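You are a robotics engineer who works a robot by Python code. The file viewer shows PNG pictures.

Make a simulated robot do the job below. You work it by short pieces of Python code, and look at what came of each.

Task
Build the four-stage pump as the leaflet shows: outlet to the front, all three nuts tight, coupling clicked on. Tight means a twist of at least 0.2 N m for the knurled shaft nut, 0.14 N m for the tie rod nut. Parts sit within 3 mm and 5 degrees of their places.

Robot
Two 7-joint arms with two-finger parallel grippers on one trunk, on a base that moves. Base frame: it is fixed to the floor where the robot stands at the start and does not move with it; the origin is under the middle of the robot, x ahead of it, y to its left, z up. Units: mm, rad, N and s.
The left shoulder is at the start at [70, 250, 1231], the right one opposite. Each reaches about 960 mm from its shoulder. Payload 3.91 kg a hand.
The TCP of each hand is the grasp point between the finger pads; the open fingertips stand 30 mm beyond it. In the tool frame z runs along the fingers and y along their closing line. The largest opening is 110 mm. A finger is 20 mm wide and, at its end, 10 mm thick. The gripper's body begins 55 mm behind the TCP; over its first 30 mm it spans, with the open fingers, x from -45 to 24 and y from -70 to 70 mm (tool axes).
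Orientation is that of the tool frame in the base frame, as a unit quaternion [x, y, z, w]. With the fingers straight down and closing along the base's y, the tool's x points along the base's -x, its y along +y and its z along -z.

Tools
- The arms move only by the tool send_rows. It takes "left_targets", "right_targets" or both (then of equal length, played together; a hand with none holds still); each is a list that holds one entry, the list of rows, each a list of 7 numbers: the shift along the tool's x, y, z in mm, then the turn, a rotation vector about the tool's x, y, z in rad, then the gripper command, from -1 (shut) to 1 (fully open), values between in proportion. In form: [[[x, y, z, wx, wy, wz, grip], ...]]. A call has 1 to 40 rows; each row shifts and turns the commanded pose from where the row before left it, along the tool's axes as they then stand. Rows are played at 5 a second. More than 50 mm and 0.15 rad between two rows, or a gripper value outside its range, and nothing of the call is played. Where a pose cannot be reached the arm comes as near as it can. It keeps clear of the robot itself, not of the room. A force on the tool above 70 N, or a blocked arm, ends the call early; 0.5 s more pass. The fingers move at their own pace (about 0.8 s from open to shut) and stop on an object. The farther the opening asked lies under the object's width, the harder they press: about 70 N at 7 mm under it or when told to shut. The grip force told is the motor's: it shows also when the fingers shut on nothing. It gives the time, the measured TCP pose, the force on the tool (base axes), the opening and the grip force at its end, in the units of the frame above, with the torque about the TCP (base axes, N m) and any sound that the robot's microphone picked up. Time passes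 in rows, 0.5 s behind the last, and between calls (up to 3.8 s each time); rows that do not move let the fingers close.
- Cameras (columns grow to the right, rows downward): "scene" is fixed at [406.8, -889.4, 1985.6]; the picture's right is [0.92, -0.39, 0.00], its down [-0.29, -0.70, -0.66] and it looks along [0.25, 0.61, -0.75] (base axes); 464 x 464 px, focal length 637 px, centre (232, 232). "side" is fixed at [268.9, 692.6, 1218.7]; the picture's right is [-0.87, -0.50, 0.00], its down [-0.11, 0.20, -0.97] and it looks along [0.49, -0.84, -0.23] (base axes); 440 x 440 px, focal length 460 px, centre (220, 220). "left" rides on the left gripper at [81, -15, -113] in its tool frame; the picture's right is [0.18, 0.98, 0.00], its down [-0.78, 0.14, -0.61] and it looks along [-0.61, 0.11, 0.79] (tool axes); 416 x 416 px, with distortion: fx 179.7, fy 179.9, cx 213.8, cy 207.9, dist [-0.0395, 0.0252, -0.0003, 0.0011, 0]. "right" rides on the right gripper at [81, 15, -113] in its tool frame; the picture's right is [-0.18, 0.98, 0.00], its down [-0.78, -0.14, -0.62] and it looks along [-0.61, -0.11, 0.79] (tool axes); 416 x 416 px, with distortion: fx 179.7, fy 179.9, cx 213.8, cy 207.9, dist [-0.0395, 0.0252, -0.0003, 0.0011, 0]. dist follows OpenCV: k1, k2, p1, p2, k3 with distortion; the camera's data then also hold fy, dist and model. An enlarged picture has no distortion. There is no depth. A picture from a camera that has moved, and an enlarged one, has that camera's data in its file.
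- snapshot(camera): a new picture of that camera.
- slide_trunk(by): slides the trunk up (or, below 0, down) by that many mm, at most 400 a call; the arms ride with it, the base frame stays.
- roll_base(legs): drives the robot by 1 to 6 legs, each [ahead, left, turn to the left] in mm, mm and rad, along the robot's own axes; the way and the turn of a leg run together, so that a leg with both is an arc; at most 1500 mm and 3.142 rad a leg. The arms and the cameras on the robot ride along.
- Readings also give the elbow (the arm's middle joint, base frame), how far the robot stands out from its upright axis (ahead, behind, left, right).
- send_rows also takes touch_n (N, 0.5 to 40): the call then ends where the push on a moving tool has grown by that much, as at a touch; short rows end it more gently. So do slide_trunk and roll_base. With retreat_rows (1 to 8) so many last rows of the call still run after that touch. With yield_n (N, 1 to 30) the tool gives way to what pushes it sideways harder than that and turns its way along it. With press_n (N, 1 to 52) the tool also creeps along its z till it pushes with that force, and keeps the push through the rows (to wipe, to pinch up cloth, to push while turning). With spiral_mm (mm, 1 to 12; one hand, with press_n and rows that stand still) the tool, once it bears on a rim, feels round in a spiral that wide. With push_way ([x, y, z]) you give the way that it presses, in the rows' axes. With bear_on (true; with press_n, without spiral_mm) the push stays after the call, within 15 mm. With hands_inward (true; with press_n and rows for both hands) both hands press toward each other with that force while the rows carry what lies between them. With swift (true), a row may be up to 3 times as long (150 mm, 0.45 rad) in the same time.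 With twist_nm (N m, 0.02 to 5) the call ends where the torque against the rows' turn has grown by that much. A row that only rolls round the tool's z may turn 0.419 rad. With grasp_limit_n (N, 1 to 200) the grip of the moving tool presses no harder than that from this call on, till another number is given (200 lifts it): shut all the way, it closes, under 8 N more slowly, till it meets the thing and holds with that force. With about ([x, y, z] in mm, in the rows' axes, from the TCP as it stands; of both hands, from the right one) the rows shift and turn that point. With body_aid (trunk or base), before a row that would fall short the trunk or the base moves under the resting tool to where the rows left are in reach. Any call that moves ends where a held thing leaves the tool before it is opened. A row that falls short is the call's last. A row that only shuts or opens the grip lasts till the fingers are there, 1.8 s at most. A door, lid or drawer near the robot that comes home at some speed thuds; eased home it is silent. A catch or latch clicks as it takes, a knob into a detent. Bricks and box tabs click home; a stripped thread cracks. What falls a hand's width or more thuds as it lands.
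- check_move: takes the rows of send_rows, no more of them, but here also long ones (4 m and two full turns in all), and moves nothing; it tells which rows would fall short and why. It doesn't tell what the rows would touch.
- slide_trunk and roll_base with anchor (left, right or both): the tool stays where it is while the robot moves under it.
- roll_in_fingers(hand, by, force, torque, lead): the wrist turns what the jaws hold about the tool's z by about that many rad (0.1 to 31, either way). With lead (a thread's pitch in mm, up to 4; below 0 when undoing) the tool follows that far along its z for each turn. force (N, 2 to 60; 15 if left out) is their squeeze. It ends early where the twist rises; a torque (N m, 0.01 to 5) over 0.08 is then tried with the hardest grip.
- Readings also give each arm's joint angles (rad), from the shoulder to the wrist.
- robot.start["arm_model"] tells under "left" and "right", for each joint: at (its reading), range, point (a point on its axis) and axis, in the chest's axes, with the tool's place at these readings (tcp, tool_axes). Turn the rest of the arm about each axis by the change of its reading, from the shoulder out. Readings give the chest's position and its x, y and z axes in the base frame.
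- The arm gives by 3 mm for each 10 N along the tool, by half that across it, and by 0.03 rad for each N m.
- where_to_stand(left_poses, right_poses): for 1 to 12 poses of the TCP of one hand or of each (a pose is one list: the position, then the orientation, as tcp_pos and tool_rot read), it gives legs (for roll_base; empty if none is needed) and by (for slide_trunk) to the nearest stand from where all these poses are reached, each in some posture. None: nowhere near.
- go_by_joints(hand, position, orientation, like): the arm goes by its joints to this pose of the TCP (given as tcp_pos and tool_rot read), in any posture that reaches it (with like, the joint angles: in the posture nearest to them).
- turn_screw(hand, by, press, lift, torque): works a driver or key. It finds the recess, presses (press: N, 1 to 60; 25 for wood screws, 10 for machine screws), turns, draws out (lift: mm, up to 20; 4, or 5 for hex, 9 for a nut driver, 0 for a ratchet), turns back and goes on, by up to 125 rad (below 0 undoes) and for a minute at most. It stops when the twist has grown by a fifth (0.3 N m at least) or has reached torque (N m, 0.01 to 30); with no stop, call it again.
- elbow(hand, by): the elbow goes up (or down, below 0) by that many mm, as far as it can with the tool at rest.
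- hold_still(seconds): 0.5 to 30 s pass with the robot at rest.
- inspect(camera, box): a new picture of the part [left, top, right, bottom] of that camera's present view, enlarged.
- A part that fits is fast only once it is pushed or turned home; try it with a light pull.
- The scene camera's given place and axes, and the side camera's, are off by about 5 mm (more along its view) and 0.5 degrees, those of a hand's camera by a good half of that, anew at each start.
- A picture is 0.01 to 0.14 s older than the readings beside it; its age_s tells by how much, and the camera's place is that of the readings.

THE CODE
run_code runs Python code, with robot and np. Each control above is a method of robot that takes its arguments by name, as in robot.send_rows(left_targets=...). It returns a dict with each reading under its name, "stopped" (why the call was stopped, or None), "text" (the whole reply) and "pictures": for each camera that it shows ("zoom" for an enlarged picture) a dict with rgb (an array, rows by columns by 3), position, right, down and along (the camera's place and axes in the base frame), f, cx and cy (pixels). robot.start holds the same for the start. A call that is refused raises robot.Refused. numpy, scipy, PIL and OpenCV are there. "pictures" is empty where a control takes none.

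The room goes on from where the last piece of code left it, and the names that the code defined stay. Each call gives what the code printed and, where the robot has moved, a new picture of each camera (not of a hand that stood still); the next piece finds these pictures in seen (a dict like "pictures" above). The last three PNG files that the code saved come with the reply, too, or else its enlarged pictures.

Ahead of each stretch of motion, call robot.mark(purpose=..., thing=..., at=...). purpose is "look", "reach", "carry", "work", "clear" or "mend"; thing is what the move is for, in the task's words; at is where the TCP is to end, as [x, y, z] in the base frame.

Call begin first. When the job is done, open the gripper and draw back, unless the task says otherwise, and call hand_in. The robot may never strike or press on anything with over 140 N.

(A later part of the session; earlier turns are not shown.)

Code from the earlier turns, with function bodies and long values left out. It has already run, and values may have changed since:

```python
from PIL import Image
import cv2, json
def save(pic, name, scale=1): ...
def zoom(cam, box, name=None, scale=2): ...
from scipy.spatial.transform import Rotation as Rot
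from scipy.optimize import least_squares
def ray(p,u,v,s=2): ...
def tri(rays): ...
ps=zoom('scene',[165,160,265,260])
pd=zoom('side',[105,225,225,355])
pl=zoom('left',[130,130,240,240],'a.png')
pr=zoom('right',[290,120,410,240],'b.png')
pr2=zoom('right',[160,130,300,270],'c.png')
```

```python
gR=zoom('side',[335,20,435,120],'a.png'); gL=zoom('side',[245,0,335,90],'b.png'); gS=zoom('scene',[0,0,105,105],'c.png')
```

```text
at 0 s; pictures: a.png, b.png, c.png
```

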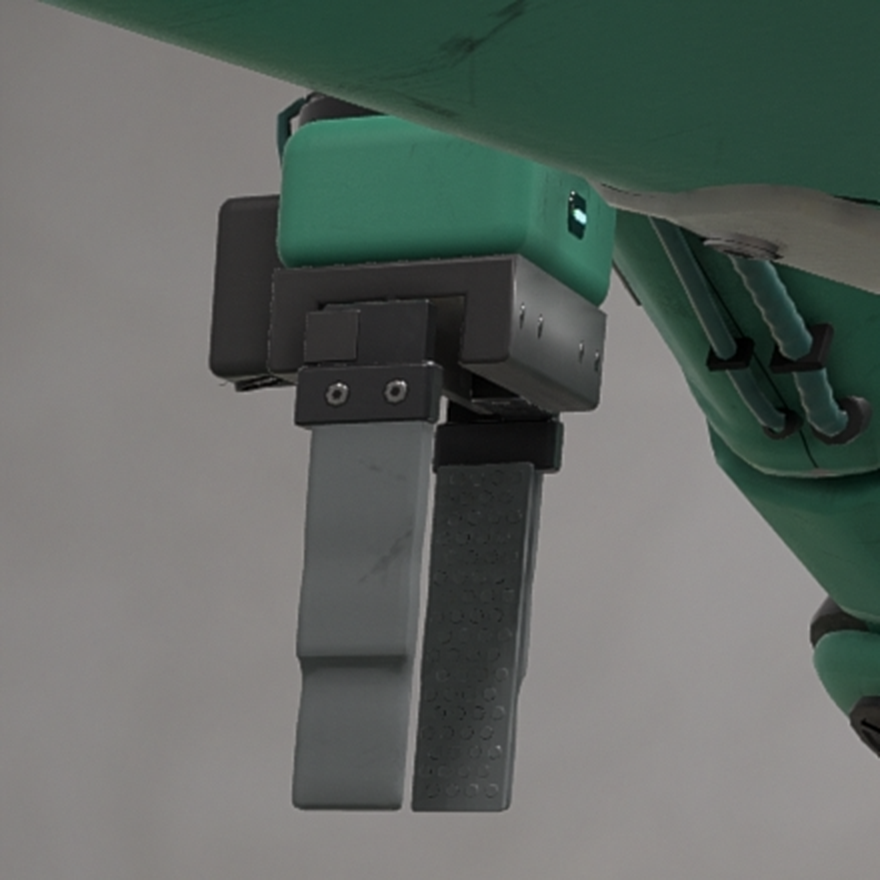

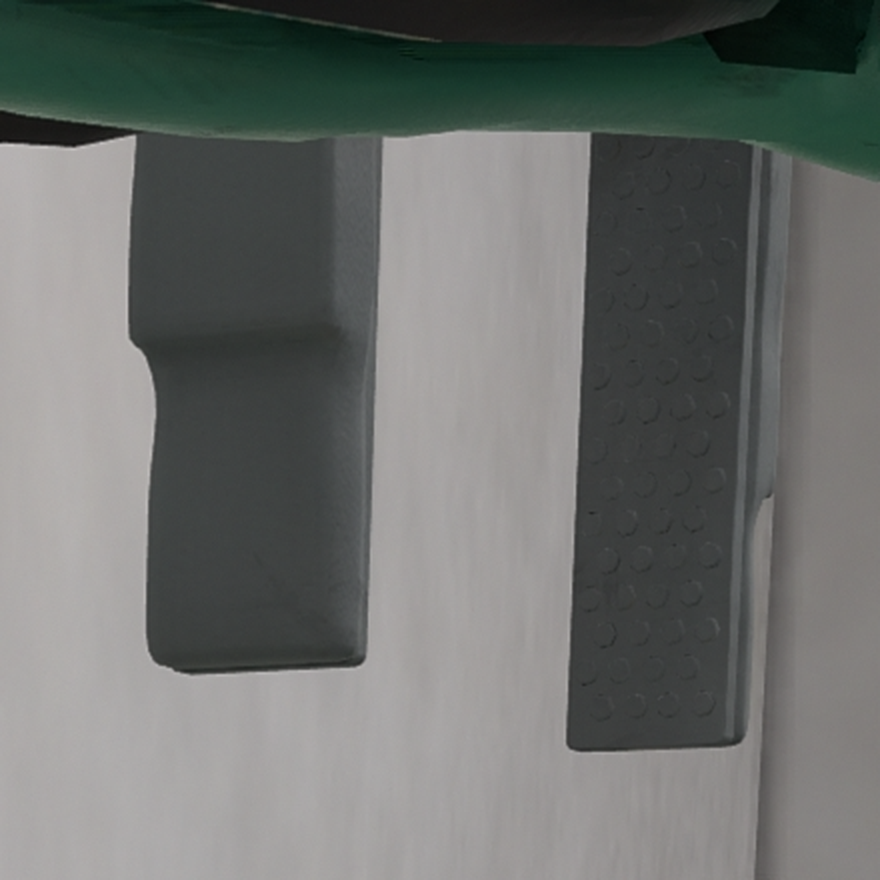

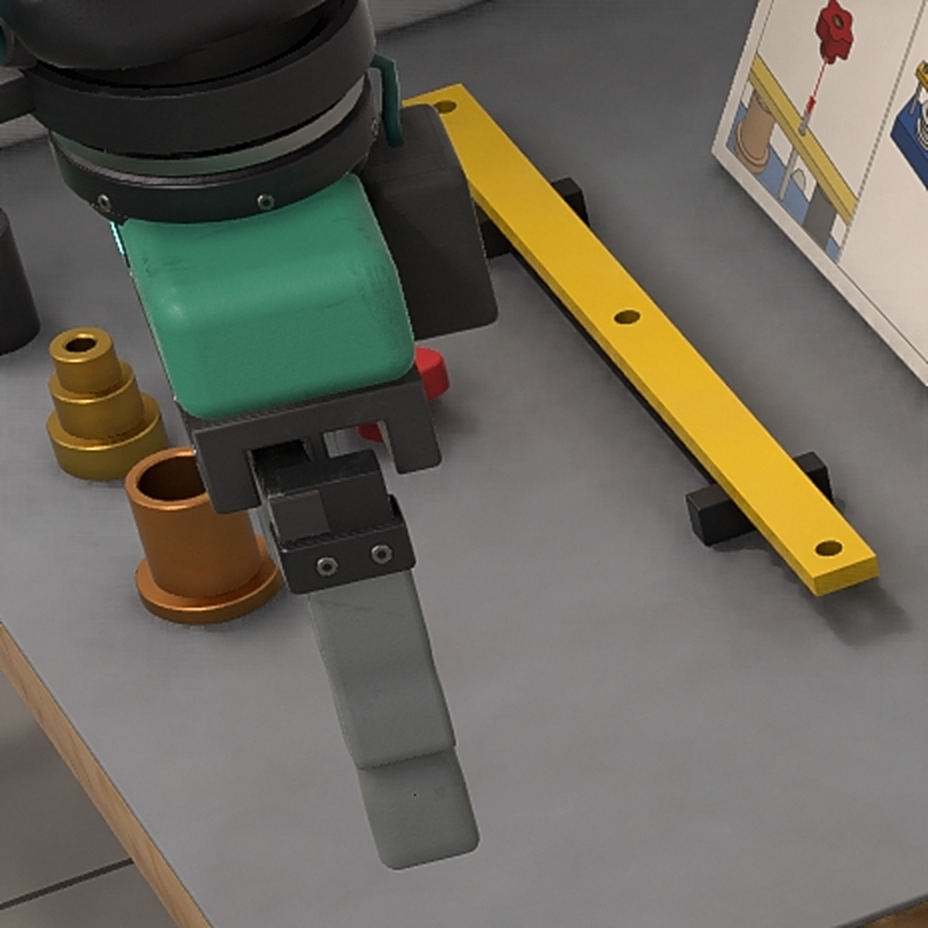

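```python
from PIL import ImageDraw
def proj(p,X,s=2):
    X=np.atleast_2d(np.asarray(X,float))-p['position']
    z=X@p['along']
    return np.c_[(X@p['right'])/z*p['f']+p['cx'], (X@p['down'])/z*p['f']+p['cy']]*s
def overlay(p,lines,name,s=2,col=(255,0,255)):
    im = Image.fromarray(np.asarray(p['rgb']).astype(np.uint8)); im=im.resize((im.width*s,im.height*s),Image.LANCZOS)
    d=ImageDraw.Draw(im)
    for L in lines:
        q=proj(p,L,s)
        if len(q)==1: d.ellipse([q[0,0]-2,q[0,1]-2,q[0,0]+2,q[0,1]+2],outline=col)
        else: d.line([tuple(a) for a in q],fill=col,width=1)
    if name: im.save(name)
    return im
def boxl(lo,hi):
    x0,y0,z0=lo;x1,y1,z1=hi
    L=[[(x0,y0,z),(x1,y0,z),(x1,y1,z),(x0,y1,z),(x0,y0,z)] for z in (z0,z1)]
    L+=[[(x,y,z0),(x,y,z1)] for x in (x0,x1) for y in (y0,y1)]
    return [np.array(l,float) for l in L]
def gripl(pos,q,op):
    R=Rot.from_quat(q).as_matrix(); h=op/2
    L=boxl((-10,h,-55),(10,h+10,30))+boxl((-10,-h-10,-55),(10,-h,30))+boxl((-45,-70,-85),(24,70,-55))
    return [l@R.T+np.array(pos) for l in L]
S=robot.start
print(S['left_tcp_pos'],S['left_tool_rot'],S['right_tool_rot'])
overlay(gR,gripl(S['right_tcp_pos'],S['right_tool_rot'],110),'a.png')
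overlay(gL,gripl(S['left_tcp_pos'],S['left_tool_rot'],110),'b.png')
overlay(gS,gripl(S['left_tcp_pos'],S['left_tool_rot'],110),'c.png')
r=robot.snapshot(camera='left'); print(r.keys(), r['text'])
```

```text
[455.8, 206.2, 1289.5] [0.0, 1.0, 0.0, 0.0] [0.0, 1.0, 0.0, -0.002]
dict_keys(['stopped', 'text', 'taken', 'pictures']) taken
at 0 s; pictures: a.png, b.png, c.png
```

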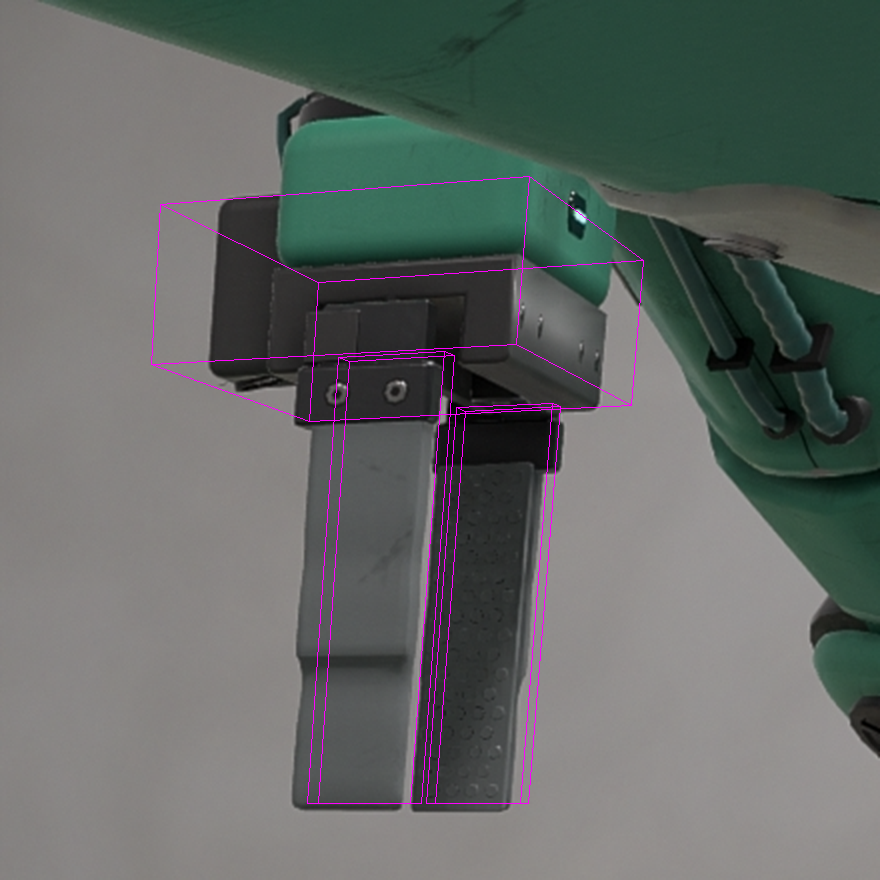

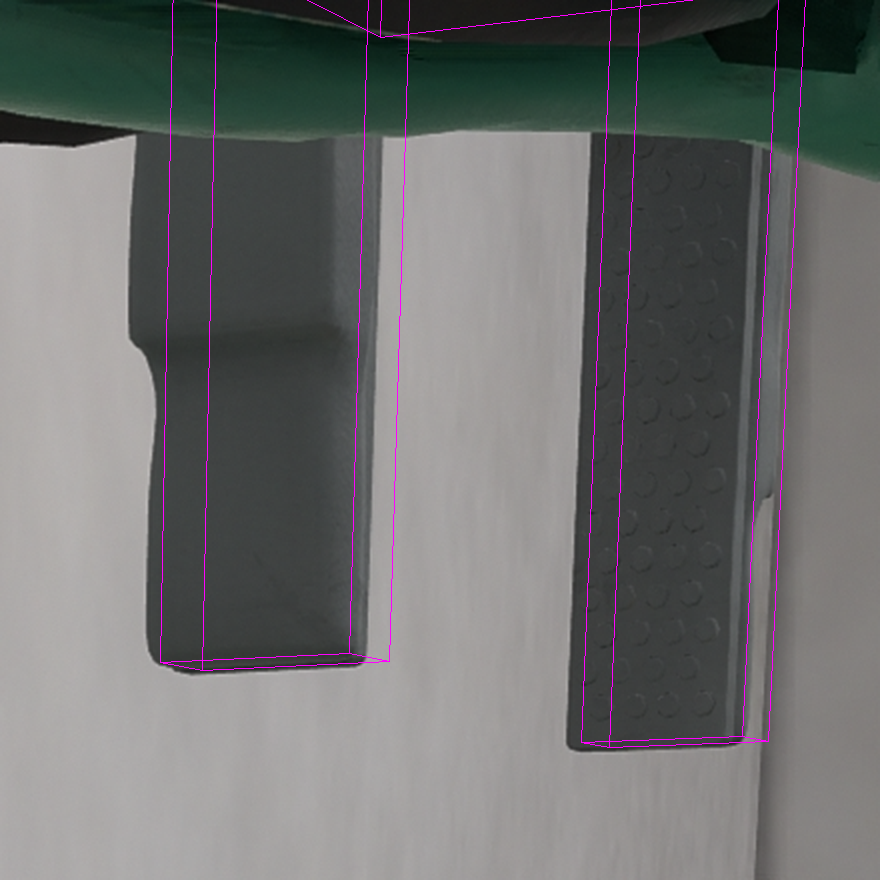

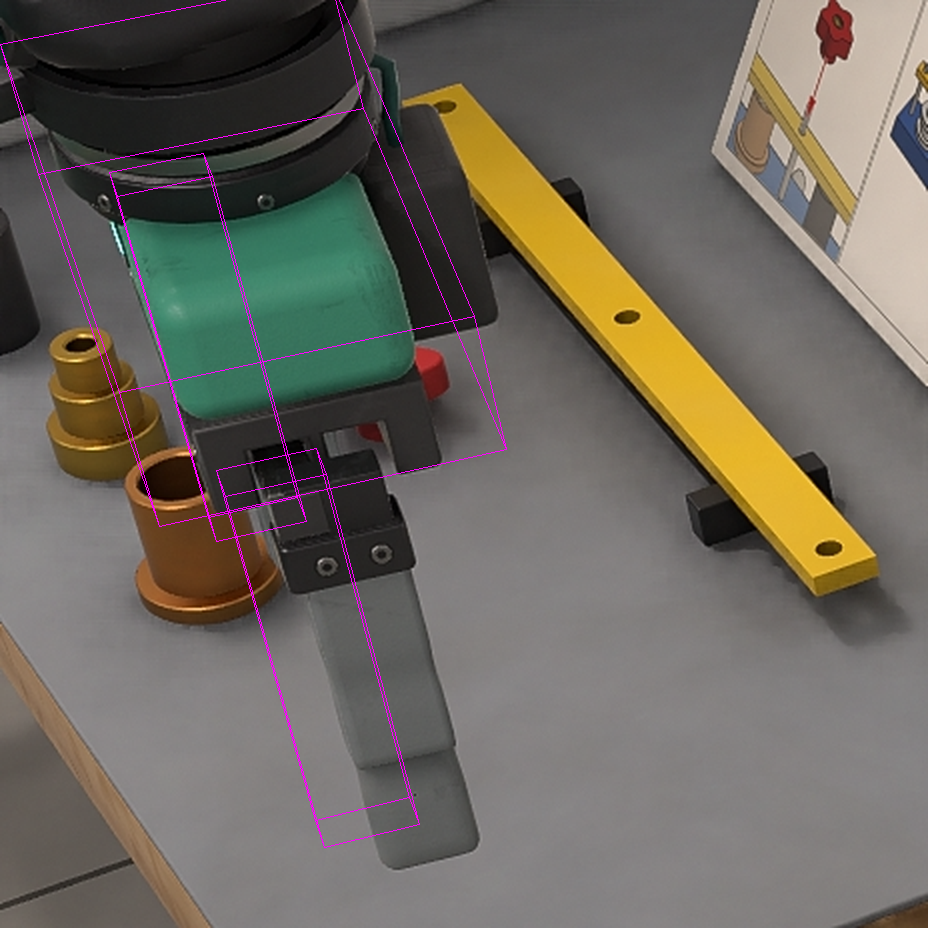

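```python
PA=ps; PE=pd
PB=zoom('scene',[120,145,220,245]); PC=zoom('scene',[235,185,320,270]); PD=zoom('scene',[185,270,345,430])
PF=zoom('side',[195,220,295,320]); PG=zoom('side',[35,290,195,420]); PH=zoom('side',[188,315,261,388])
OBS=[]
def add(cam,p,**kw):
    for k,v in kw.items(): OBS.append((cam,p,k,v))
add('scene',PA,shaft=(372,133),rodL=(264,56),rodR=(489,311),FL=(101,495),FR=(386,850),BR=(702,694),nut1=(780,360),pFL=(39,500),pBR=(769,718),pBL=(424,323))
add('scene',PB,imp1=(226,743),bowlA=(216.5,358),bowlB=(694.5,189.5))
add('scene',PC,nut1=(154,151),knurl=(313,330),imp2=(474,535),nut2=(588,817),coup=(221,779))
add('scene',PD,imp3=(117,254),imp4=(523,473),bowlC=(505,154),head=(731,663),h1=(602,769),h2=(849,613))
add('side',PE,shaft=(441,40),rodL=(347,158),rodR=(528,52),BL=(161,723),FL=(501,785),FR=(718,555),imp2=(294,386),knurl=(132,508),imp1=(835,804),pBL=(93,757),pFL=(528,832))
add('side',PF,imp3=(683,544),imp4=(564,331),head=(607,204),h2=(444,247),h1=(771,280),bowlC=(193.5,410.5))
add('side',PG,nut1=(359,208),bowlB=(192,427),bowlA=(637,552))
add('side',PH,imp1=(426,350))
add('left',pl,imp1=(374,165),FL=(400,341),BL=(420,511),shaft=(165,653),rodL=(310,627),knurl=(212,634),nut1=(334,637),pFL=(429,311),pBL=(448,523))
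add('right',pr,imp1=(406,168),FL=(378,343),rodL=(537,642))
add('right',pr2,imp3=(495,267),imp4=(270,453),head=(126,522),h1=(90,441),h2=(166,561),nut2=(630,557),imp2=(747,563),coup=(687,475))
def T(hand,v,S=robot.start): return Rot.from_quat(S[hand+'_tool_rot']).apply(v)+np.array(S[hand+'_tcp_pos'])
FIX=[('side',gL,T('left',(-10,-55,30)),(567,751),3),('side',gL,T('left',(10,-55,30)),(727,746),3),('side',gL,T('left',(10,55,30)),(366,665),3),
     ('side',gR,T('right',(-10,-55,30)),(412,811),2),('side',gR,T('right',(10,-55,30)),(503,811),2),('side',gR,T('right',(10,55,30)),(401,809),2),
     ('scene',gS,T('left',(0,-64,30)),(432,860),4)]
CAMS=['scene','side','left','right']
def corr(p,c):
    q=dict(p); M=np.c_[p['right'],p['down'],p['along']]
    U,_,Vt=np.linalg.svd(M); M=U@Vt
    q['position']=np.array(p['position'])+M@c[:3]; M2=M@Rot.from_rotvec(c[3:6]).as_matrix()
    q['right'],q['down'],q['along']=M2.T
    return q
def BA():
    names=sorted({o[2] for o in OBS}); x0=[np.zeros(24)]
    for n in names:
        rs=[ray(p,*uv) for c,p,k,uv in OBS if k==n]
        if len({c for c,p,k,uv in OBS if k==n})>1: x0.append(tri(rs)[0])
        else: o,d=rs[0]; x0.append(o+d*(850-o[2])/d[2])
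    x0=np.concatenate(x0)
    def res(x):
        C={c:x[6*i:6*i+6] for i,c in enumerate(CAMS)}; P={n:x[24+3*i:27+3*i] for i,n in enumerate(names)}
        r=[]
        for c,p,k,uv in OBS: r+=list((proj(corr(p,C[c]),P[k])[0]-uv)/(3 if k.startswith(('bowl','p','coup')) else 1.2))
        for c,p,X,uv,s in FIX: r+=list((proj(corr(p,C[c]),X)[0]-uv)/s)
        for c in CAMS:
            k=1 if c in('scene','side') else .6
            r+=list(C[c][:3]/(np.array([4,4,7])*k))+list(C[c][3:]/(0.007*k))
        for grp in (['imp1','imp2','imp3','imp4'],['FL','FR','BL','BR'],['rodL','rodR'],['h1','h2'],['nut1','nut2'],['bowlA','bowlB','bowlC'],['pFL','pBL','pBR']):
            z=np.array([P[g][2] for g in grp]); r+=list((z-z.mean())/0.1)
        r+=list(((P['rodL']+P['rodR'])/2-P['shaft'])[:2]/0.1)
        r+=list(((P['FL']+P['BR']+P['FR']+P['BL'])/4-P['shaft'])[:2]/0.3)
        return np.array(r)
    s=least_squares(res,x0,x_scale='jac'); x=s.x
    cov=np.linalg.inv(s.jac.T@s.jac); sd=np.sqrt(np.diag(cov))
    C={c:x[6*i:6*i+6] for i,c in enumerate(CAMS)}; P={n:x[24+3*i:27+3*i] for i,n in enumerate(names)}
    print('cost',2*s.cost,len(s.fun)-len(x), 'worst',np.argsort(-abs(s.fun))[:5],np.sort(-abs(s.fun))[:5])
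    for c in CAMS: print(c,C[c])
    for i,n in enumerate(names): print(n,P[n].round(1),sd[24+3*i:27+3*i].round(1))
    return C,P
C,P=BA()
zoom('scene',[360,250,450,340],'a.png')
```

```text
cost 37.69222986500422 96 worst [158 134 140  65 130] [-1.5641 -1.4997 -1.4476 -1.256  -1.2446]
scene [-2.5551  0.8668 -5.8171  0.0027 -0.0074  0.0035]
side [ 0.8078  1.5005 -2.9332  0.0018  0.0021 -0.0022]
left [ 0.2247  0.826  -6.5693 -0.0008  0.0001 -0.002 ]
right [ 0.3728 -1.1824  1.5495  0.0021 -0.0035  0.0001]
BL [765.6 152.3 854.2] [1.3 1.4 1.4]
BR [791.   11.1 854.2] [1.4 1.4 1.4]
FL [673.1 135.8 854.2] [1.  1.3 1.4]
FR [698.5  -5.5 854.2] [1.1 1.4 1.4]
bowlA [628.6 252.1 867.6] [1.1 1.5 1.5]
bowlB [770.9 264.2 867.6] [1.4 1.6 1.5]
bowlC [ 779.8 -187.1  867.6] [1.6 1.9 1.5]
coup [793.7 -67.  860.9] [1.9 2.5 3.3]
h1 [ 709.3 -415.9  853.8] [1.3 2.2 1.4]
h2 [ 811.5 -397.2  853.8] [1.6 2.2 1.4]
head [ 760.1 -406.3  872.8] [1.5 2.2 1.3]
imp1 [589.3 120.3 864.1] [0.7 1.2 1.3]
imp2 [869.8 -29.  864.1] [1.6 1.5 1.3]
imp3 [ 632.  -170.4  864. ] [0.9 1.6 1.3]
imp4 [ 729.5 -310.   864. ] [1.3 1.9 1.3]
knurl [867.8  48.8 852. ] [1.6 1.4 1.5]
nut1 [857.3 113.2 852.3] [1.5 1.4 1.5]
nut2 [863.2 -99.8 852.3] [1.7 1.5 1.5]
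pBL [775.3 166.6 849.2] [1.4 1.5 1.5]
pBR [805.2   1.  849.2] [1.6 1.7 1.5]
pFL [658.8 145.2 849.2] [1.1 1.4 1.5]
rodL [ 722.9  124.6 1001.7] [1.  1.3 1. ]
rodR [ 741.2   22.1 1001.8] [1.1 1.3 1. ]
shaft [ 732.    73.4 1017.9] [1.1 1.2 0.9]
at 0 s; pictures: a.png
```

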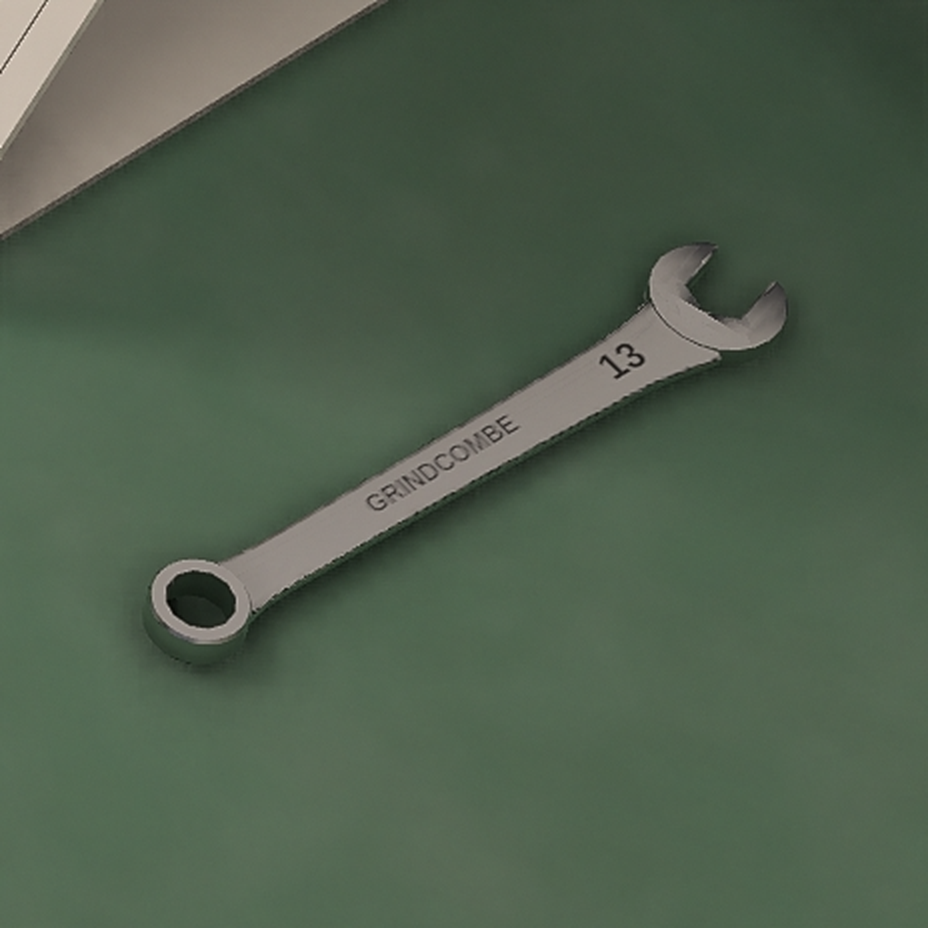

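```python
BASE={c:robot.start['pictures'][c] for c in ('scene','side')}
def zat(cam,X,k=6,base=None):
    b=corr(base if base is not None else BASE[cam],C[cam]); u,v=proj(b,X,1)[0]; n=b['rgb'].shape[0]; h=n/k/2
    p=zoom(cam,[round(u-h),round(v-h),round(u+h),round(v+h)]); q=corr(p,C[cam]); q['raw']=p; q['cam']=cam
    return q
def rect(p,ctr,e1,e2,half,n=400):
    # picture of the plane through ctr; right=e1, up=e2
    g=(np.arange(n)+.5)/n*2*half-half
    X=np.array(ctr)+g[None,:,None]*np.array(e1)-g[:,None,None]*np.array(e2)
    uv=proj(p,X.reshape(-1,3),1).reshape(n,n,2)-.5
    return cv2.remap(np.asarray(p['rgb']).astype(np.uint8),uv[...,0].astype(np.float32),uv[...,1].astype(np.float32),cv2.INTER_CUBIC)
def top(p,ctr,half,n=400): return rect(p,ctr,(1,0,0),(0,1,0),half,n)
def elev(p,ctr,half,n=400):
    d=np.array(ctr)-p['position']; d[2]=0; d/=np.linalg.norm(d)
    return rect(p,ctr,(d[1],-d[0],0),(0,0,1),half,n)
def grid(ims,cols,name):
    ims=list(ims)
    while len(ims)%cols: ims.append(np.zeros_like(ims[0]))
    Image.fromarray(np.vstack([np.hstack(ims[i:i+cols]) for i in range(0,len(ims),cols)])).save(name)
ZS={n:zat('scene',P[n]) for n in ['imp1','imp2','imp3','imp4','nut1','nut2','knurl','coup','bowlA','bowlB','bowlC','head']}
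ZS['hex']=zat('scene',[*P['shaft'][:2],975]); ZD={'hex':zat('side',[*P['shaft'][:2],975]),'base':zat('side',[*P['shaft'][:2],890])}
grid([top(ZS[n],P[n],16,320) for n in ['imp1','imp2','imp3','imp4','nut1','nut2','knurl','coup']]+[top(ZS['hex'],[*P['shaft'][:2],975],16,320)],3,'a.png')
grid([elev(ZD['hex'],[*P['shaft'][:2],990],40,800)],1,'b.png')
grid([elev(ZD['base'],[*P['shaft'][:2],890],50,1000)],1,'c.png')
```

```text
at 0 s; pictures: a.png, b.png, c.png
```

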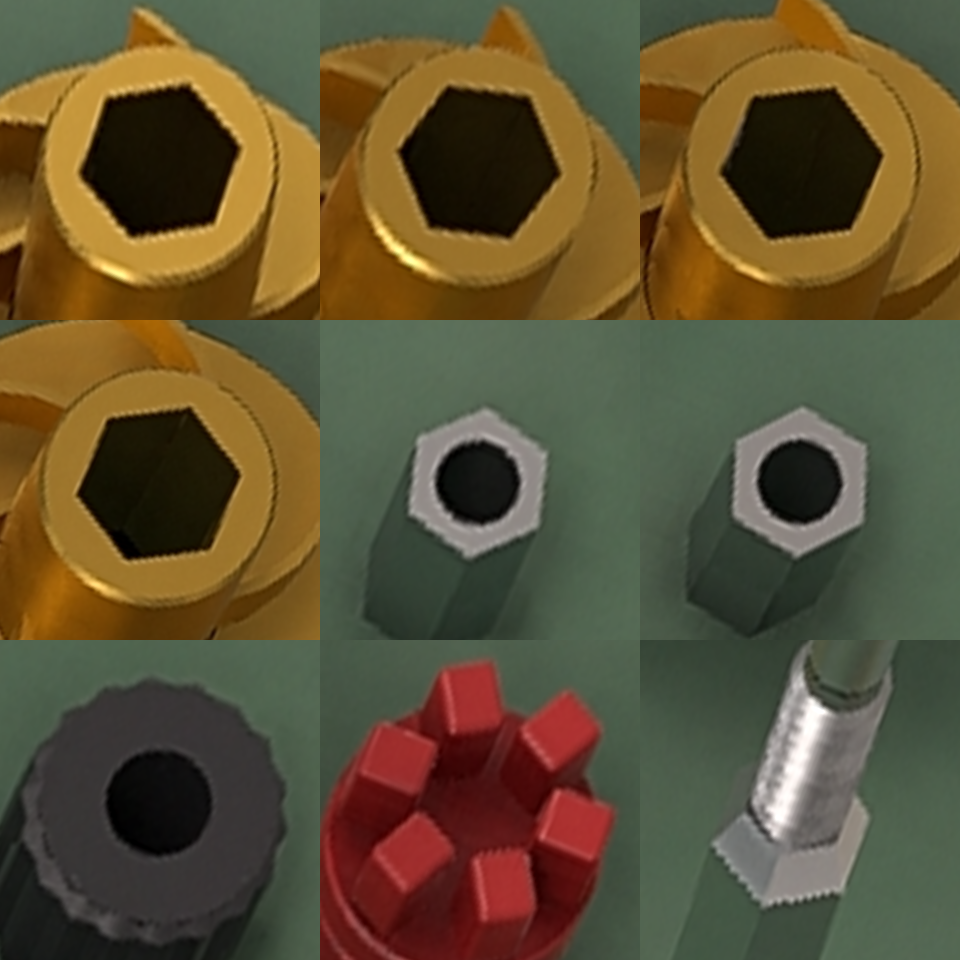

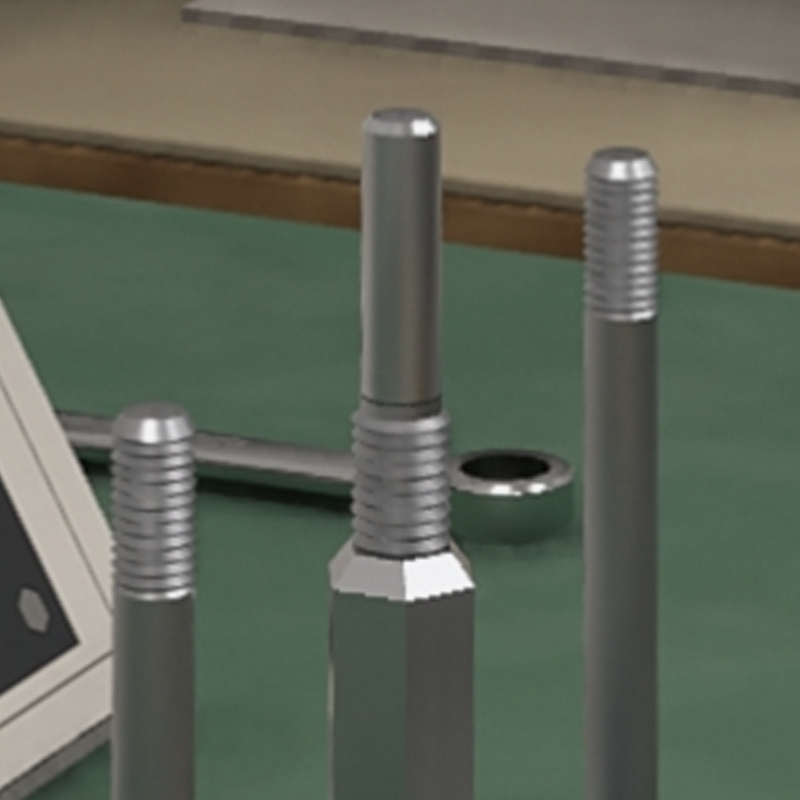

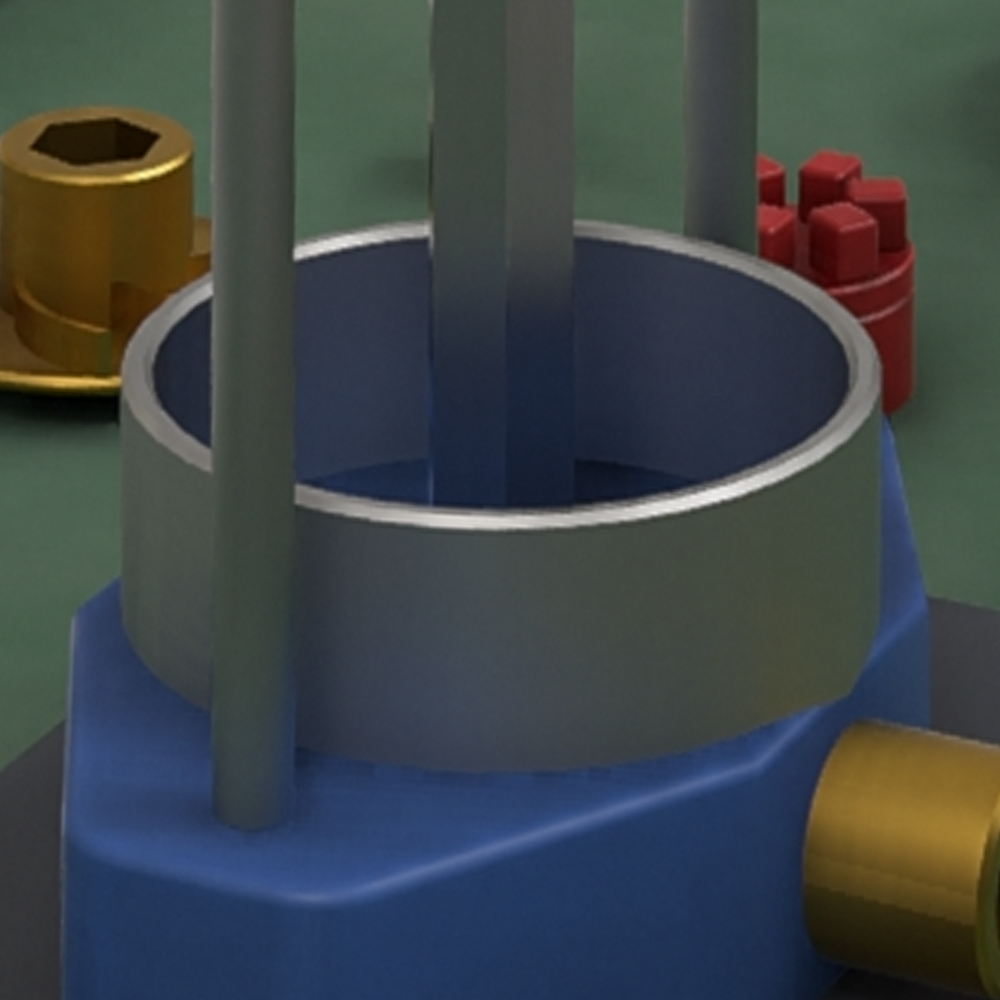

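```python
def onz(p,u,v,z,s=2):
    o,d=ray(p,u,v,s); return o+d*(z-o[2])/d[2]
sc=corr(BASE['scene'],C['scene']); ZT=839.2
YAW=np.arctan2(*( (P['rodR']-P['rodL'])[[0]][0], -(P['rodR']-P['rodL'])[1])); print('yaw',np.degrees(YAW))
RP=Rot.from_euler('z',YAW)
def topump(X): return RP.inv().apply(np.array(X)-[*P['shaft'][:2],0])
for n,uv in dict(edge1=(192,349),edge2=(270,461),leafL=(243,173),leafR=(352,277),back=(238,62),rightedge=(440,352)).items():
    X=onz(sc,*uv,ZT,1); print(n,X.round(0),topump(X).round(0))
for n in P: print(n,topump(P[n]).round(1))
ZD.update({n:zat('side',[*P[n][:2],852]) for n in ['imp1','bowlA','head','knurl','nut1','imp3']})
grid([elev(ZD['imp1'],[*P['imp1'][:2],850],32,640),elev(ZD['knurl'],[*P['knurl'][:2],850],32,640)],2,'a.png')
grid([elev(ZD['bowlA'],[*P['bowlA'][:2],850],40,640),elev(ZD['head'],[*P['head'][:2],850],80,640)],2,'b.png')
grid([elev(ZS['coup'],[*P['coup'][:2],850],32,640),top(ZS['head'],[*P['head'][:2],853.8],80,640)],2,'c.png')
```

```text
yaw 10.151463857676031
edge1 [ 581. -225.  839.] [-201. -267.  839.]
edge2 [ 631. -500.  839.] [-200. -546.  839.]
leafL [885. 217. 839.] [176. 114. 839.]
leafR [ 978. -191.  839.] [ 195. -303.  839.]
back [1069.  683.  839.] [439. 541. 839.]
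rightedge [1048. -429.  839.] [ 222. -551.  839.]
BL [ 46.9  71.8 854.2]
BR [ 47.  -71.7 854.2]
FL [-47.   71.9 854.2]
FR [-46.9 -71.7 854.2]
bowlA [-70.3 194.1 867.6]
bowlB [ 71.9 181.  867.6]
bowlC [   1.1 -264.8  867.6]
coup [  36.  -149.1  860.9]
h1 [-108.7 -477.6  853.8]
h2 [  -4.7 -477.2  853.8]
head [ -57.  -477.1  872.8]
imp1 [-132.2   71.4  864.1]
imp2 [ 117.6 -125.1  864.1]
imp3 [-141.4 -222.4  864. ]
imp4 [ -70.1 -377.   864. ]
knurl [129.3 -48.1 852. ]
nut1 [130.4  17.1 852.3]
nut2 [  98.6 -193.5  852.3]
pBL [ 59.1  84.1 849.2]
pBR [ 59.3 -84.1 849.2]
pFL [-59.4  83.7 849.2]
rodL [  -0.    52.  1001.7]
rodR [  -0.   -52.  1001.8]
shaft [   0.     0.  1017.9]
at 0 s; pictures: a.png, b.png, c.png
```

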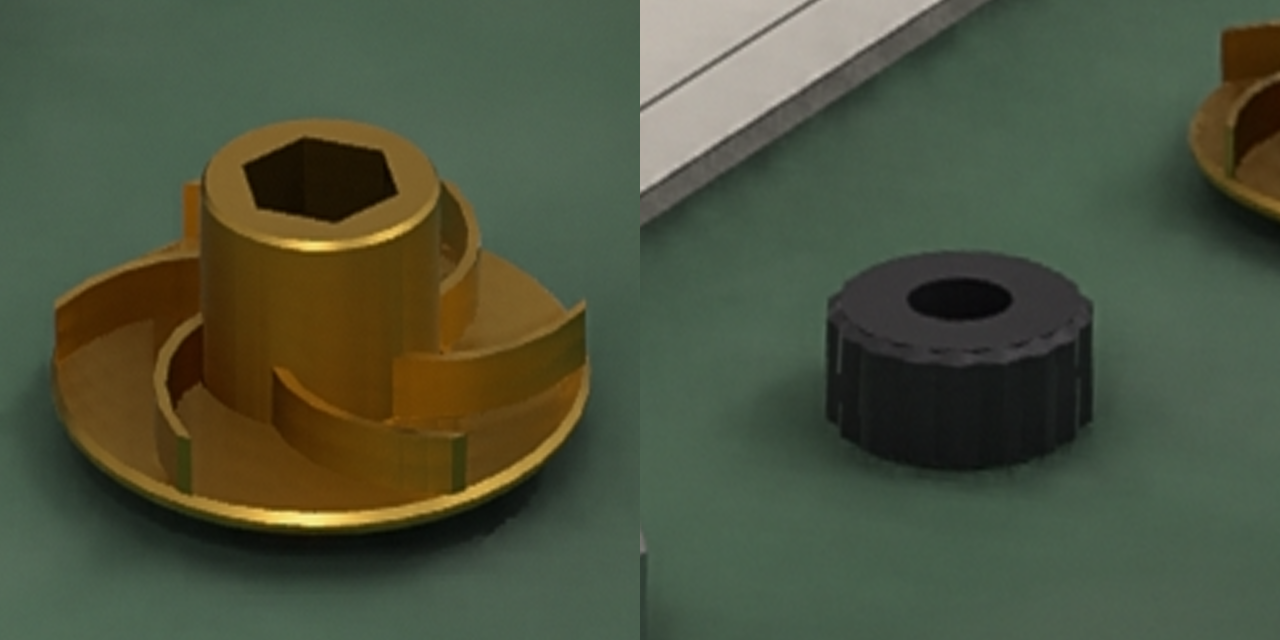

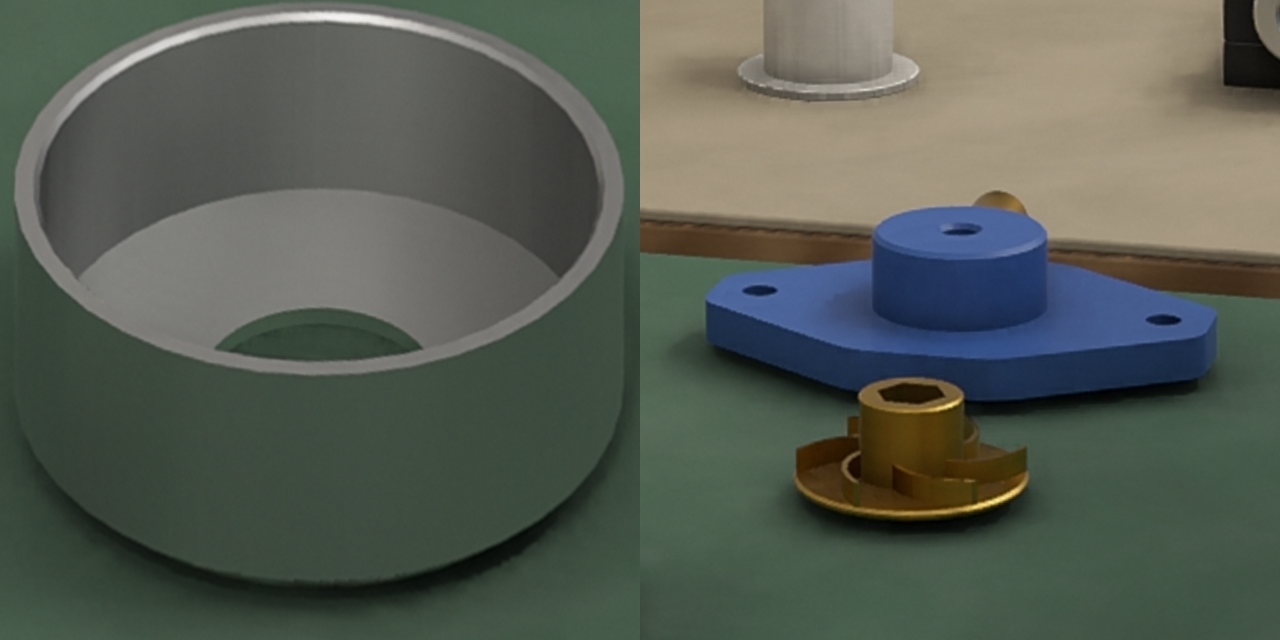

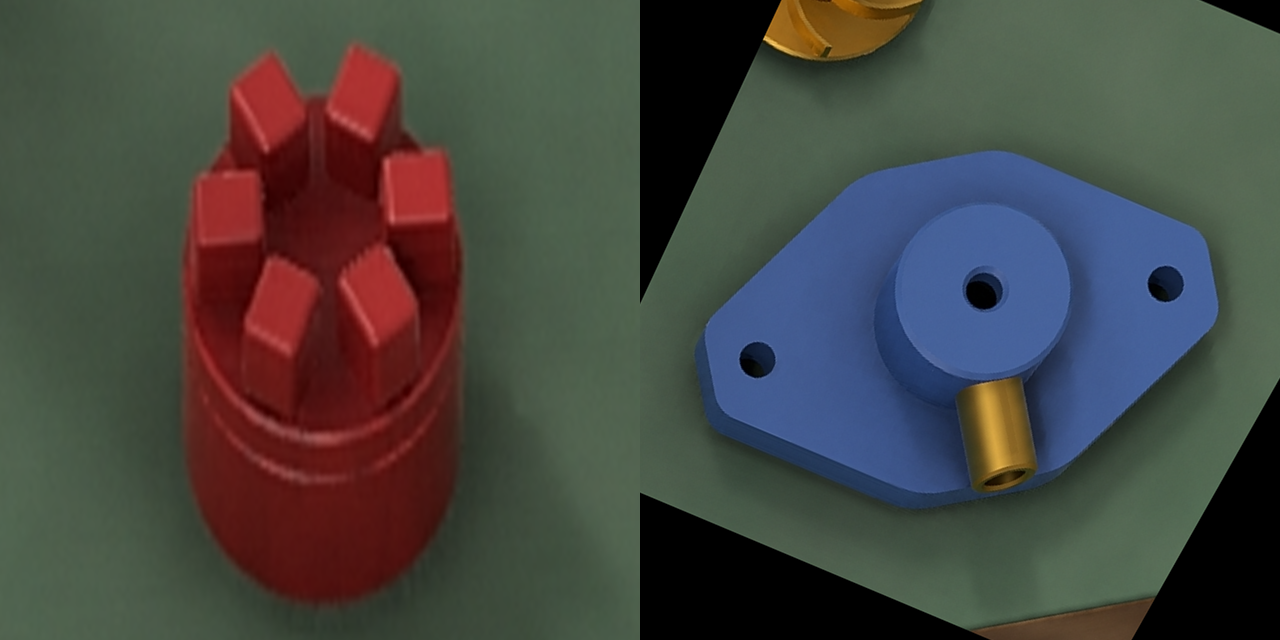

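```python
AM=robot.start['arm_model']
R0=np.diag([-1.,1,-1])
def ori(yaw,tilt=0): return Rot.from_euler('z',yaw,degrees=True)*Rot.from_euler('y',-tilt,degrees=True)*Rot.from_matrix(R0)
def fk(h,q):
    m=AM[h]; R=np.eye(3); t=np.zeros(3); pts=[]
    for i in range(7):
        a=np.array(m['axis'][i]); a/=np.linalg.norm(a); p=np.array(m['point'][i]); pts.append(R@p+t)
        Ri=Rot.from_rotvec(a*(q[i]-m['at'][i])).as_matrix(); t=R@(p-Ri@p)+t; R=R@Ri
    return R@np.array(m['tcp'])+t, R@np.array(m['tool_axes']).T, pts
def ik(h,pos,R,base,q0=None):
    Rb=Rot.from_euler('z',base[2],degrees=True); cb=np.array([base[0],base[1],1230.3+base[3]])
    p=Rb.inv().apply(np.array(pos)-cb); Rr=(Rb.inv()*R).as_matrix(); rg=np.array(AM[h]['range'])
    qa=np.clip(AM[h]['at'] if q0 is None else q0,rg[:,0]+1e-3,rg[:,1]-1e-3)
    def f(q):
        a,B,_=fk(h,q); return np.r_[a-p,300*Rot.from_matrix(B@Rr.T).as_rotvec(),1.0*(q-qa)[:5]]
    s=least_squares(f,qa,bounds=(rg[:,0],rg[:,1])); a,B,pts=fk(h,s.x)
    return s.x,np.linalg.norm(s.fun[:6]),Rb.apply(np.array(pts))+cb
def segd(a,b,c,d):
    t=np.linspace(0,1,60)[:,None]; A=a+(b-a)*t; B=c+(d-c)*np.linspace(0,1,200)[:,None]
    return np.linalg.norm(A[:,None]-B[None],axis=2).min()
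SH=P['shaft'][:2]
plan=[('left','imp1',[575,118,877],9,40),('left','imp1 top',[717,71,1065],10,40),('left','imp1 seat',[717,71,915],10,40),
('left','bowlA',[629,252,890],-35,0),('left','bowlB',[771,264,890],-35,0),('left','bowl top',[*SH,1080],-35,0),('left','knurl',[868,49,873],0,0),('left','nut1',[857,113,873],-6,0),('left','rod',[723,125,1050],0,0),
('right','imp3',[617,-172,877],6,40),('right','imp top',[717,71,1065],10,40),('right','imp seat',[717,71,940],10,40),('right','imp4',[730,-310,885],7,0),('right','imp2',[870,-29,885],-7,0),('right','top',[*SH,1075],10,0),('right','head',[760,-406,887],100,0),('right','nut2',[863,-100,873],0,0)]
for base in [(170,0,0,0),(185,-80,10,0)]:
    print(base)
    for h,n,p,y,t in plan:
        q,e,pts=ik(h,p,ori(y,t),base)
        occ=[min(segd(pts[1],pts[3],BASE[c]['position'],np.array([*SH,990])),segd(pts[3],pts[5],BASE[c]['position'],np.array([*SH,990]))) for c in ('scene','side')]
        print(h,n,q.round(2),round(e,1),pts[3].round(0),np.round(occ))
print(robot.where_to_stand(left_poses=[list(map(float,[*p,*ori(y,t).as_quat()])) for h,n,p,y,t in plan if h=='left'],right_poses=[list(map(float,[*p,*ori(y,t).as_quat()])) for h,n,p,y,t in plan if h=='right'])['text'])
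```

```text
(170, 0, 0, 0)
left imp1 [ 1.4   0.46 -2.17  2.34 -2.73  1.66 -0.88] 0.0 [ 594.  414. 1159.] [268.  34.]
left imp1 top [ 1.69  0.47 -1.76  2.12 -2.22  1.59 -1.28] 0.0 [ 598.  415. 1273.] [164. 153.]
left imp1 seat [ 1.49  0.42 -1.97  2.01 -2.51  1.46 -1.15] 0.0 [ 607.  395. 1194.] [121.  77.]
left bowlA [ 1.35  0.98 -1.75  2.09 -1.86  1.32 -2.59] 0.0 [ 468.  572. 1176.] [225.  37.]
left bowlB [ 1.41  0.8  -1.73  1.63 -1.71  1.3  -2.89] 0.0 [ 525.  522. 1180.] [214.  61.]
left bowl top [ 1.63  0.48 -1.55  1.74 -1.51  1.61 -2.5 ] 0.0 [ 598.  419. 1255.] [200. 140.]
left knurl [ 1.4   0.2  -1.76  1.06 -1.61  1.3  -2.26] 0.0 [ 625.  311. 1162.] [128.  95.]
left nut1 [ 1.41  0.36 -1.76  1.2  -1.63  1.29 -2.38] 0.0 [ 612.  371. 1166.] [146.  86.]
left rod [ 1.59  0.61 -1.58  1.82 -1.55  1.57 -1.93] 0.0 [ 574.  464. 1238.] [212. 118.]
right imp3 [ 1.62  0.65 -2.39  2.33 -2.86  1.24 -1.08] 5.1 [ 562. -481. 1234.] [222. 348.]
right imp top [ 1.65  0.22 -1.7   1.94 -2.24  1.45 -1.51] 0.0 [ 630. -316. 1260.] [ 31. 229.]
right imp seat [ 1.46  0.19 -1.85  1.87 -2.48  1.36 -1.43] 0.0 [ 629. -306. 1183.] [ 74. 143.]
right imp4 [ 1.29  0.95 -1.62  1.76 -1.78  1.34 -2.43] 0.0 [ 475. -564. 1163.] [229. 393.]
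right imp2 [ 1.37  0.17 -1.67  1.03 -1.67  1.36 -2.13] 0.0 [ 626. -296. 1153.] [111. 192.]
right top [ 1.6   0.13 -1.52  1.49 -1.55  1.63 -1.96] 0.0 [ 634. -283. 1244.] [ 16. 264.]
right head [ 1.8   0.81 -2.57  1.94 -2.38  0.75 -3.  ] 183.9 [ 516. -531. 1281.] [237. 400.]
right nut2 [ 1.36  0.33 -1.67  1.16 -1.69  1.34 -2.29] 0.0 [ 612. -359. 1149.] [154. 229.]
(185, -80, 10, 0)
left imp1 [ 1.33  0.62 -2.09  2.35 -2.86  1.53 -1.16] 0.0 [ 487.  449. 1141.] [272.  13.]
left imp1 top [ 1.67  0.5  -1.74  2.12 -2.26  1.49 -1.44] 0.0 [ 530.  410. 1264.] [164. 148.]
left imp1 seat [ 1.45  0.45 -1.93  2.02 -2.57  1.37 -1.32] 0.0 [ 539.  395. 1181.] [121.  70.]
left bowlA [ 1.37  0.93 -1.75  1.99 -1.82  1.32 -2.83] 0.0 [ 398.  525. 1178.] [225.  21.]
left bowlB [ 1.59  0.65 -2.01  1.54 -1.57  1.15 -3.  ] 15.0 [ 491.  459. 1230.] [204. 103.]
left bowl top [ 1.64  0.44 -1.56  1.7  -1.5   1.6  -2.66] 0.0 [ 543.  392. 1257.] [200. 148.]
left knurl [ 1.4   0.12 -1.76  1.   -1.6   1.31 -2.41] 0.0 [ 589.  272. 1160.] [118.  94.]
left nut1 [ 1.4   0.26 -1.76  1.11 -1.62  1.3  -2.55] 0.0 [ 572.  327. 1163.] [140.  83.]
left rod [ 1.59  0.56 -1.58  1.77 -1.55  1.57 -2.11] 0.0 [ 515.  432. 1240.] [212. 121.]
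right imp3 [ 1.44  0.65 -2.25  2.4  -2.86  1.52 -1.  ] 0.0 [ 652. -483. 1176.] [226. 352.]
right imp top [ 1.67  0.2  -1.72  1.92 -2.21  1.54 -1.36] 0.0 [ 692. -304. 1269.] [  8. 229.]
right imp seat [ 1.49  0.16 -1.89  1.85 -2.43  1.44 -1.27] 0.0 [ 691. -291. 1195.] [ 46. 143.]
right imp4 [ 1.26  1.08 -1.62  1.96 -1.83  1.33 -2.18] 0.0 [ 546. -618. 1167.] [229. 393.]
right imp2 [ 1.37  0.28 -1.67  1.18 -1.69  1.36 -1.93] 0.0 [ 685. -340. 1154.] [143. 192.]
right top [ 1.59  0.17 -1.52  1.52 -1.55  1.63 -1.8 ] 0.0 [ 693. -294. 1242.] [ 56. 264.]
right head [ 1.84  0.92 -2.57  2.09 -2.26  0.9  -3.  ] 149.8 [ 590. -578. 1283.] [236. 402.]
right nut2 [ 1.35  0.45 -1.66  1.33 -1.72  1.34 -2.07] 0.0 [ 674. -407. 1150.] [178. 229.]
legs: [[225.0, 0.0, 0.0]]
by: 0.0
at 0 s; pictures: scene, side
```

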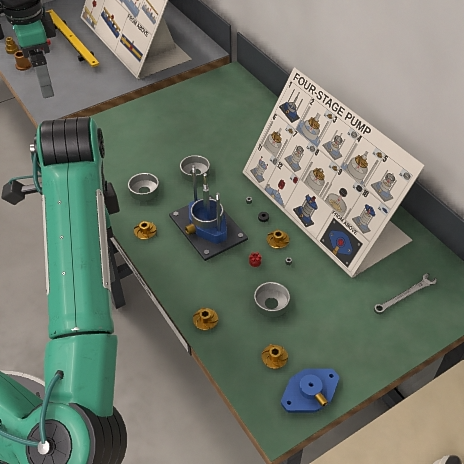

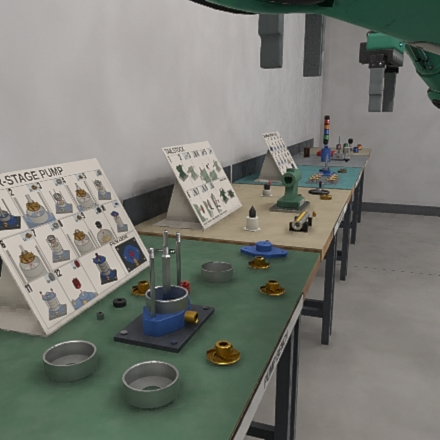

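```python
ST=dict(robot.start)
def upd(r,show=('left','right')):
    ST.update({k:v for k,v in r.items() if k not in('pictures',)})
    print('t',r.get('t'),'stopped:',r['stopped'])
    for h in show: print(' ',h,ST[h+'_tcp_pos'],ST[h+'_tool_rot'],'F',ST[h+'_ft_force'],'M',ST[h+'_moment'],'op',ST[h+'_opening'],ST[h+'_grasp_force'])
    extra={k:v for k,v in r.items() if k not in robot.start}
    if extra: print('  extra',extra)
    return r
robot.mark(purpose='reach',thing='pump parts on the bench',at=[626,206,1290])
r=upd(robot.roll_base(legs=[[170,0,0]])); print(r['text'])
for h in ('left','right'):
    for S_,pic in ((robot.start,robot.start['pictures'][h]),(ST,robot.snapshot(camera=h)['pictures'][h])):
        Rh=Rot.from_quat(S_[h+'_tool_rot']); print(h,Rh.inv().apply(pic['position']-np.array(S_[h+'_tcp_pos'])),Rh.inv().apply(pic['along']),Rh.inv().apply(pic['right']))
```

```text
t 2.3 stopped: None
  left [626.7, 205.7, 1289.3] [0.0, 1.0, 0.0, -0.001] F [0.3, -0.1, -0.4] M [-0.03, -0.02, -0.02] op 110.0 0.0
  right [617.0, -228.0, 1249.7] [0.0, 1.0, 0.0, -0.002] F [-0.6, -0.4, 0.2] M [-0.02, 0.0, -0.01] op 109.9 0.1
t: 2.3
left_tcp_pos: [626.7, 205.7, 1289.3]
left_tool_rot: [0.0, 1.0, 0.0, -0.001]
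left_ft_force: [0.3, -0.1, -0.4]
left_moment: [-0.03, -0.02, -0.02]
left_opening: 110.0
left_grasp_force: 0.0
left_joint angles: [1.838, 0.794, -1.178, 1.974, -1.134, 2.011, -1.824]
left_elbow: [521.2, 520.1, 1313.6]
right_tcp_pos: [617.0, -228.0, 1249.7]
right_tool_rot: [0.0, 1.0, 0.0, -0.002]
right_ft_force: [-0.6, -0.4, 0.2]
right_moment: [-0.02, 0.0, -0.01]
right_opening: 109.9
right_grasp_force: 0.1
right_joint angles: [1.71, 0.867, -1.11, 2.072, -1.192, 2.011, -1.829]
right_elbow: [509.0, -544.2, 1278.9]
trunk travel left (down, up): [-666.0, 274.0]
robot x, y, heading: [169.6, 1.5, 0.005]
stands out: [504.0, 290.0, 601.0, 623.0]
chest position: [174.1, 0.5, 1230.6]
chest axes: [[1.0, 0.0, -0.0032], [0.0, 1.0, 0.0001], [0.0032, -0.0001, 1.0]]
left [  80.4  -15.7 -110.1] [-0.6048  0.1087  0.7889] [ 0.1767  0.9843 -0.0001]
left [  82.0222  -14.3    -111.0362] [-0.6069  0.1095  0.7872] [ 0.1769  0.9842 -0.0005]
right [  82.3465   13.3    -111.4715] [-0.6082 -0.1075  0.7865] [-0.1764  0.9843 -0.0018]
right [  82.7485   15.     -111.9699] [-0.6074 -0.1099  0.7868] [-0.179   0.9838 -0.0007]
at 2 s; pictures: scene, right, left, side
```

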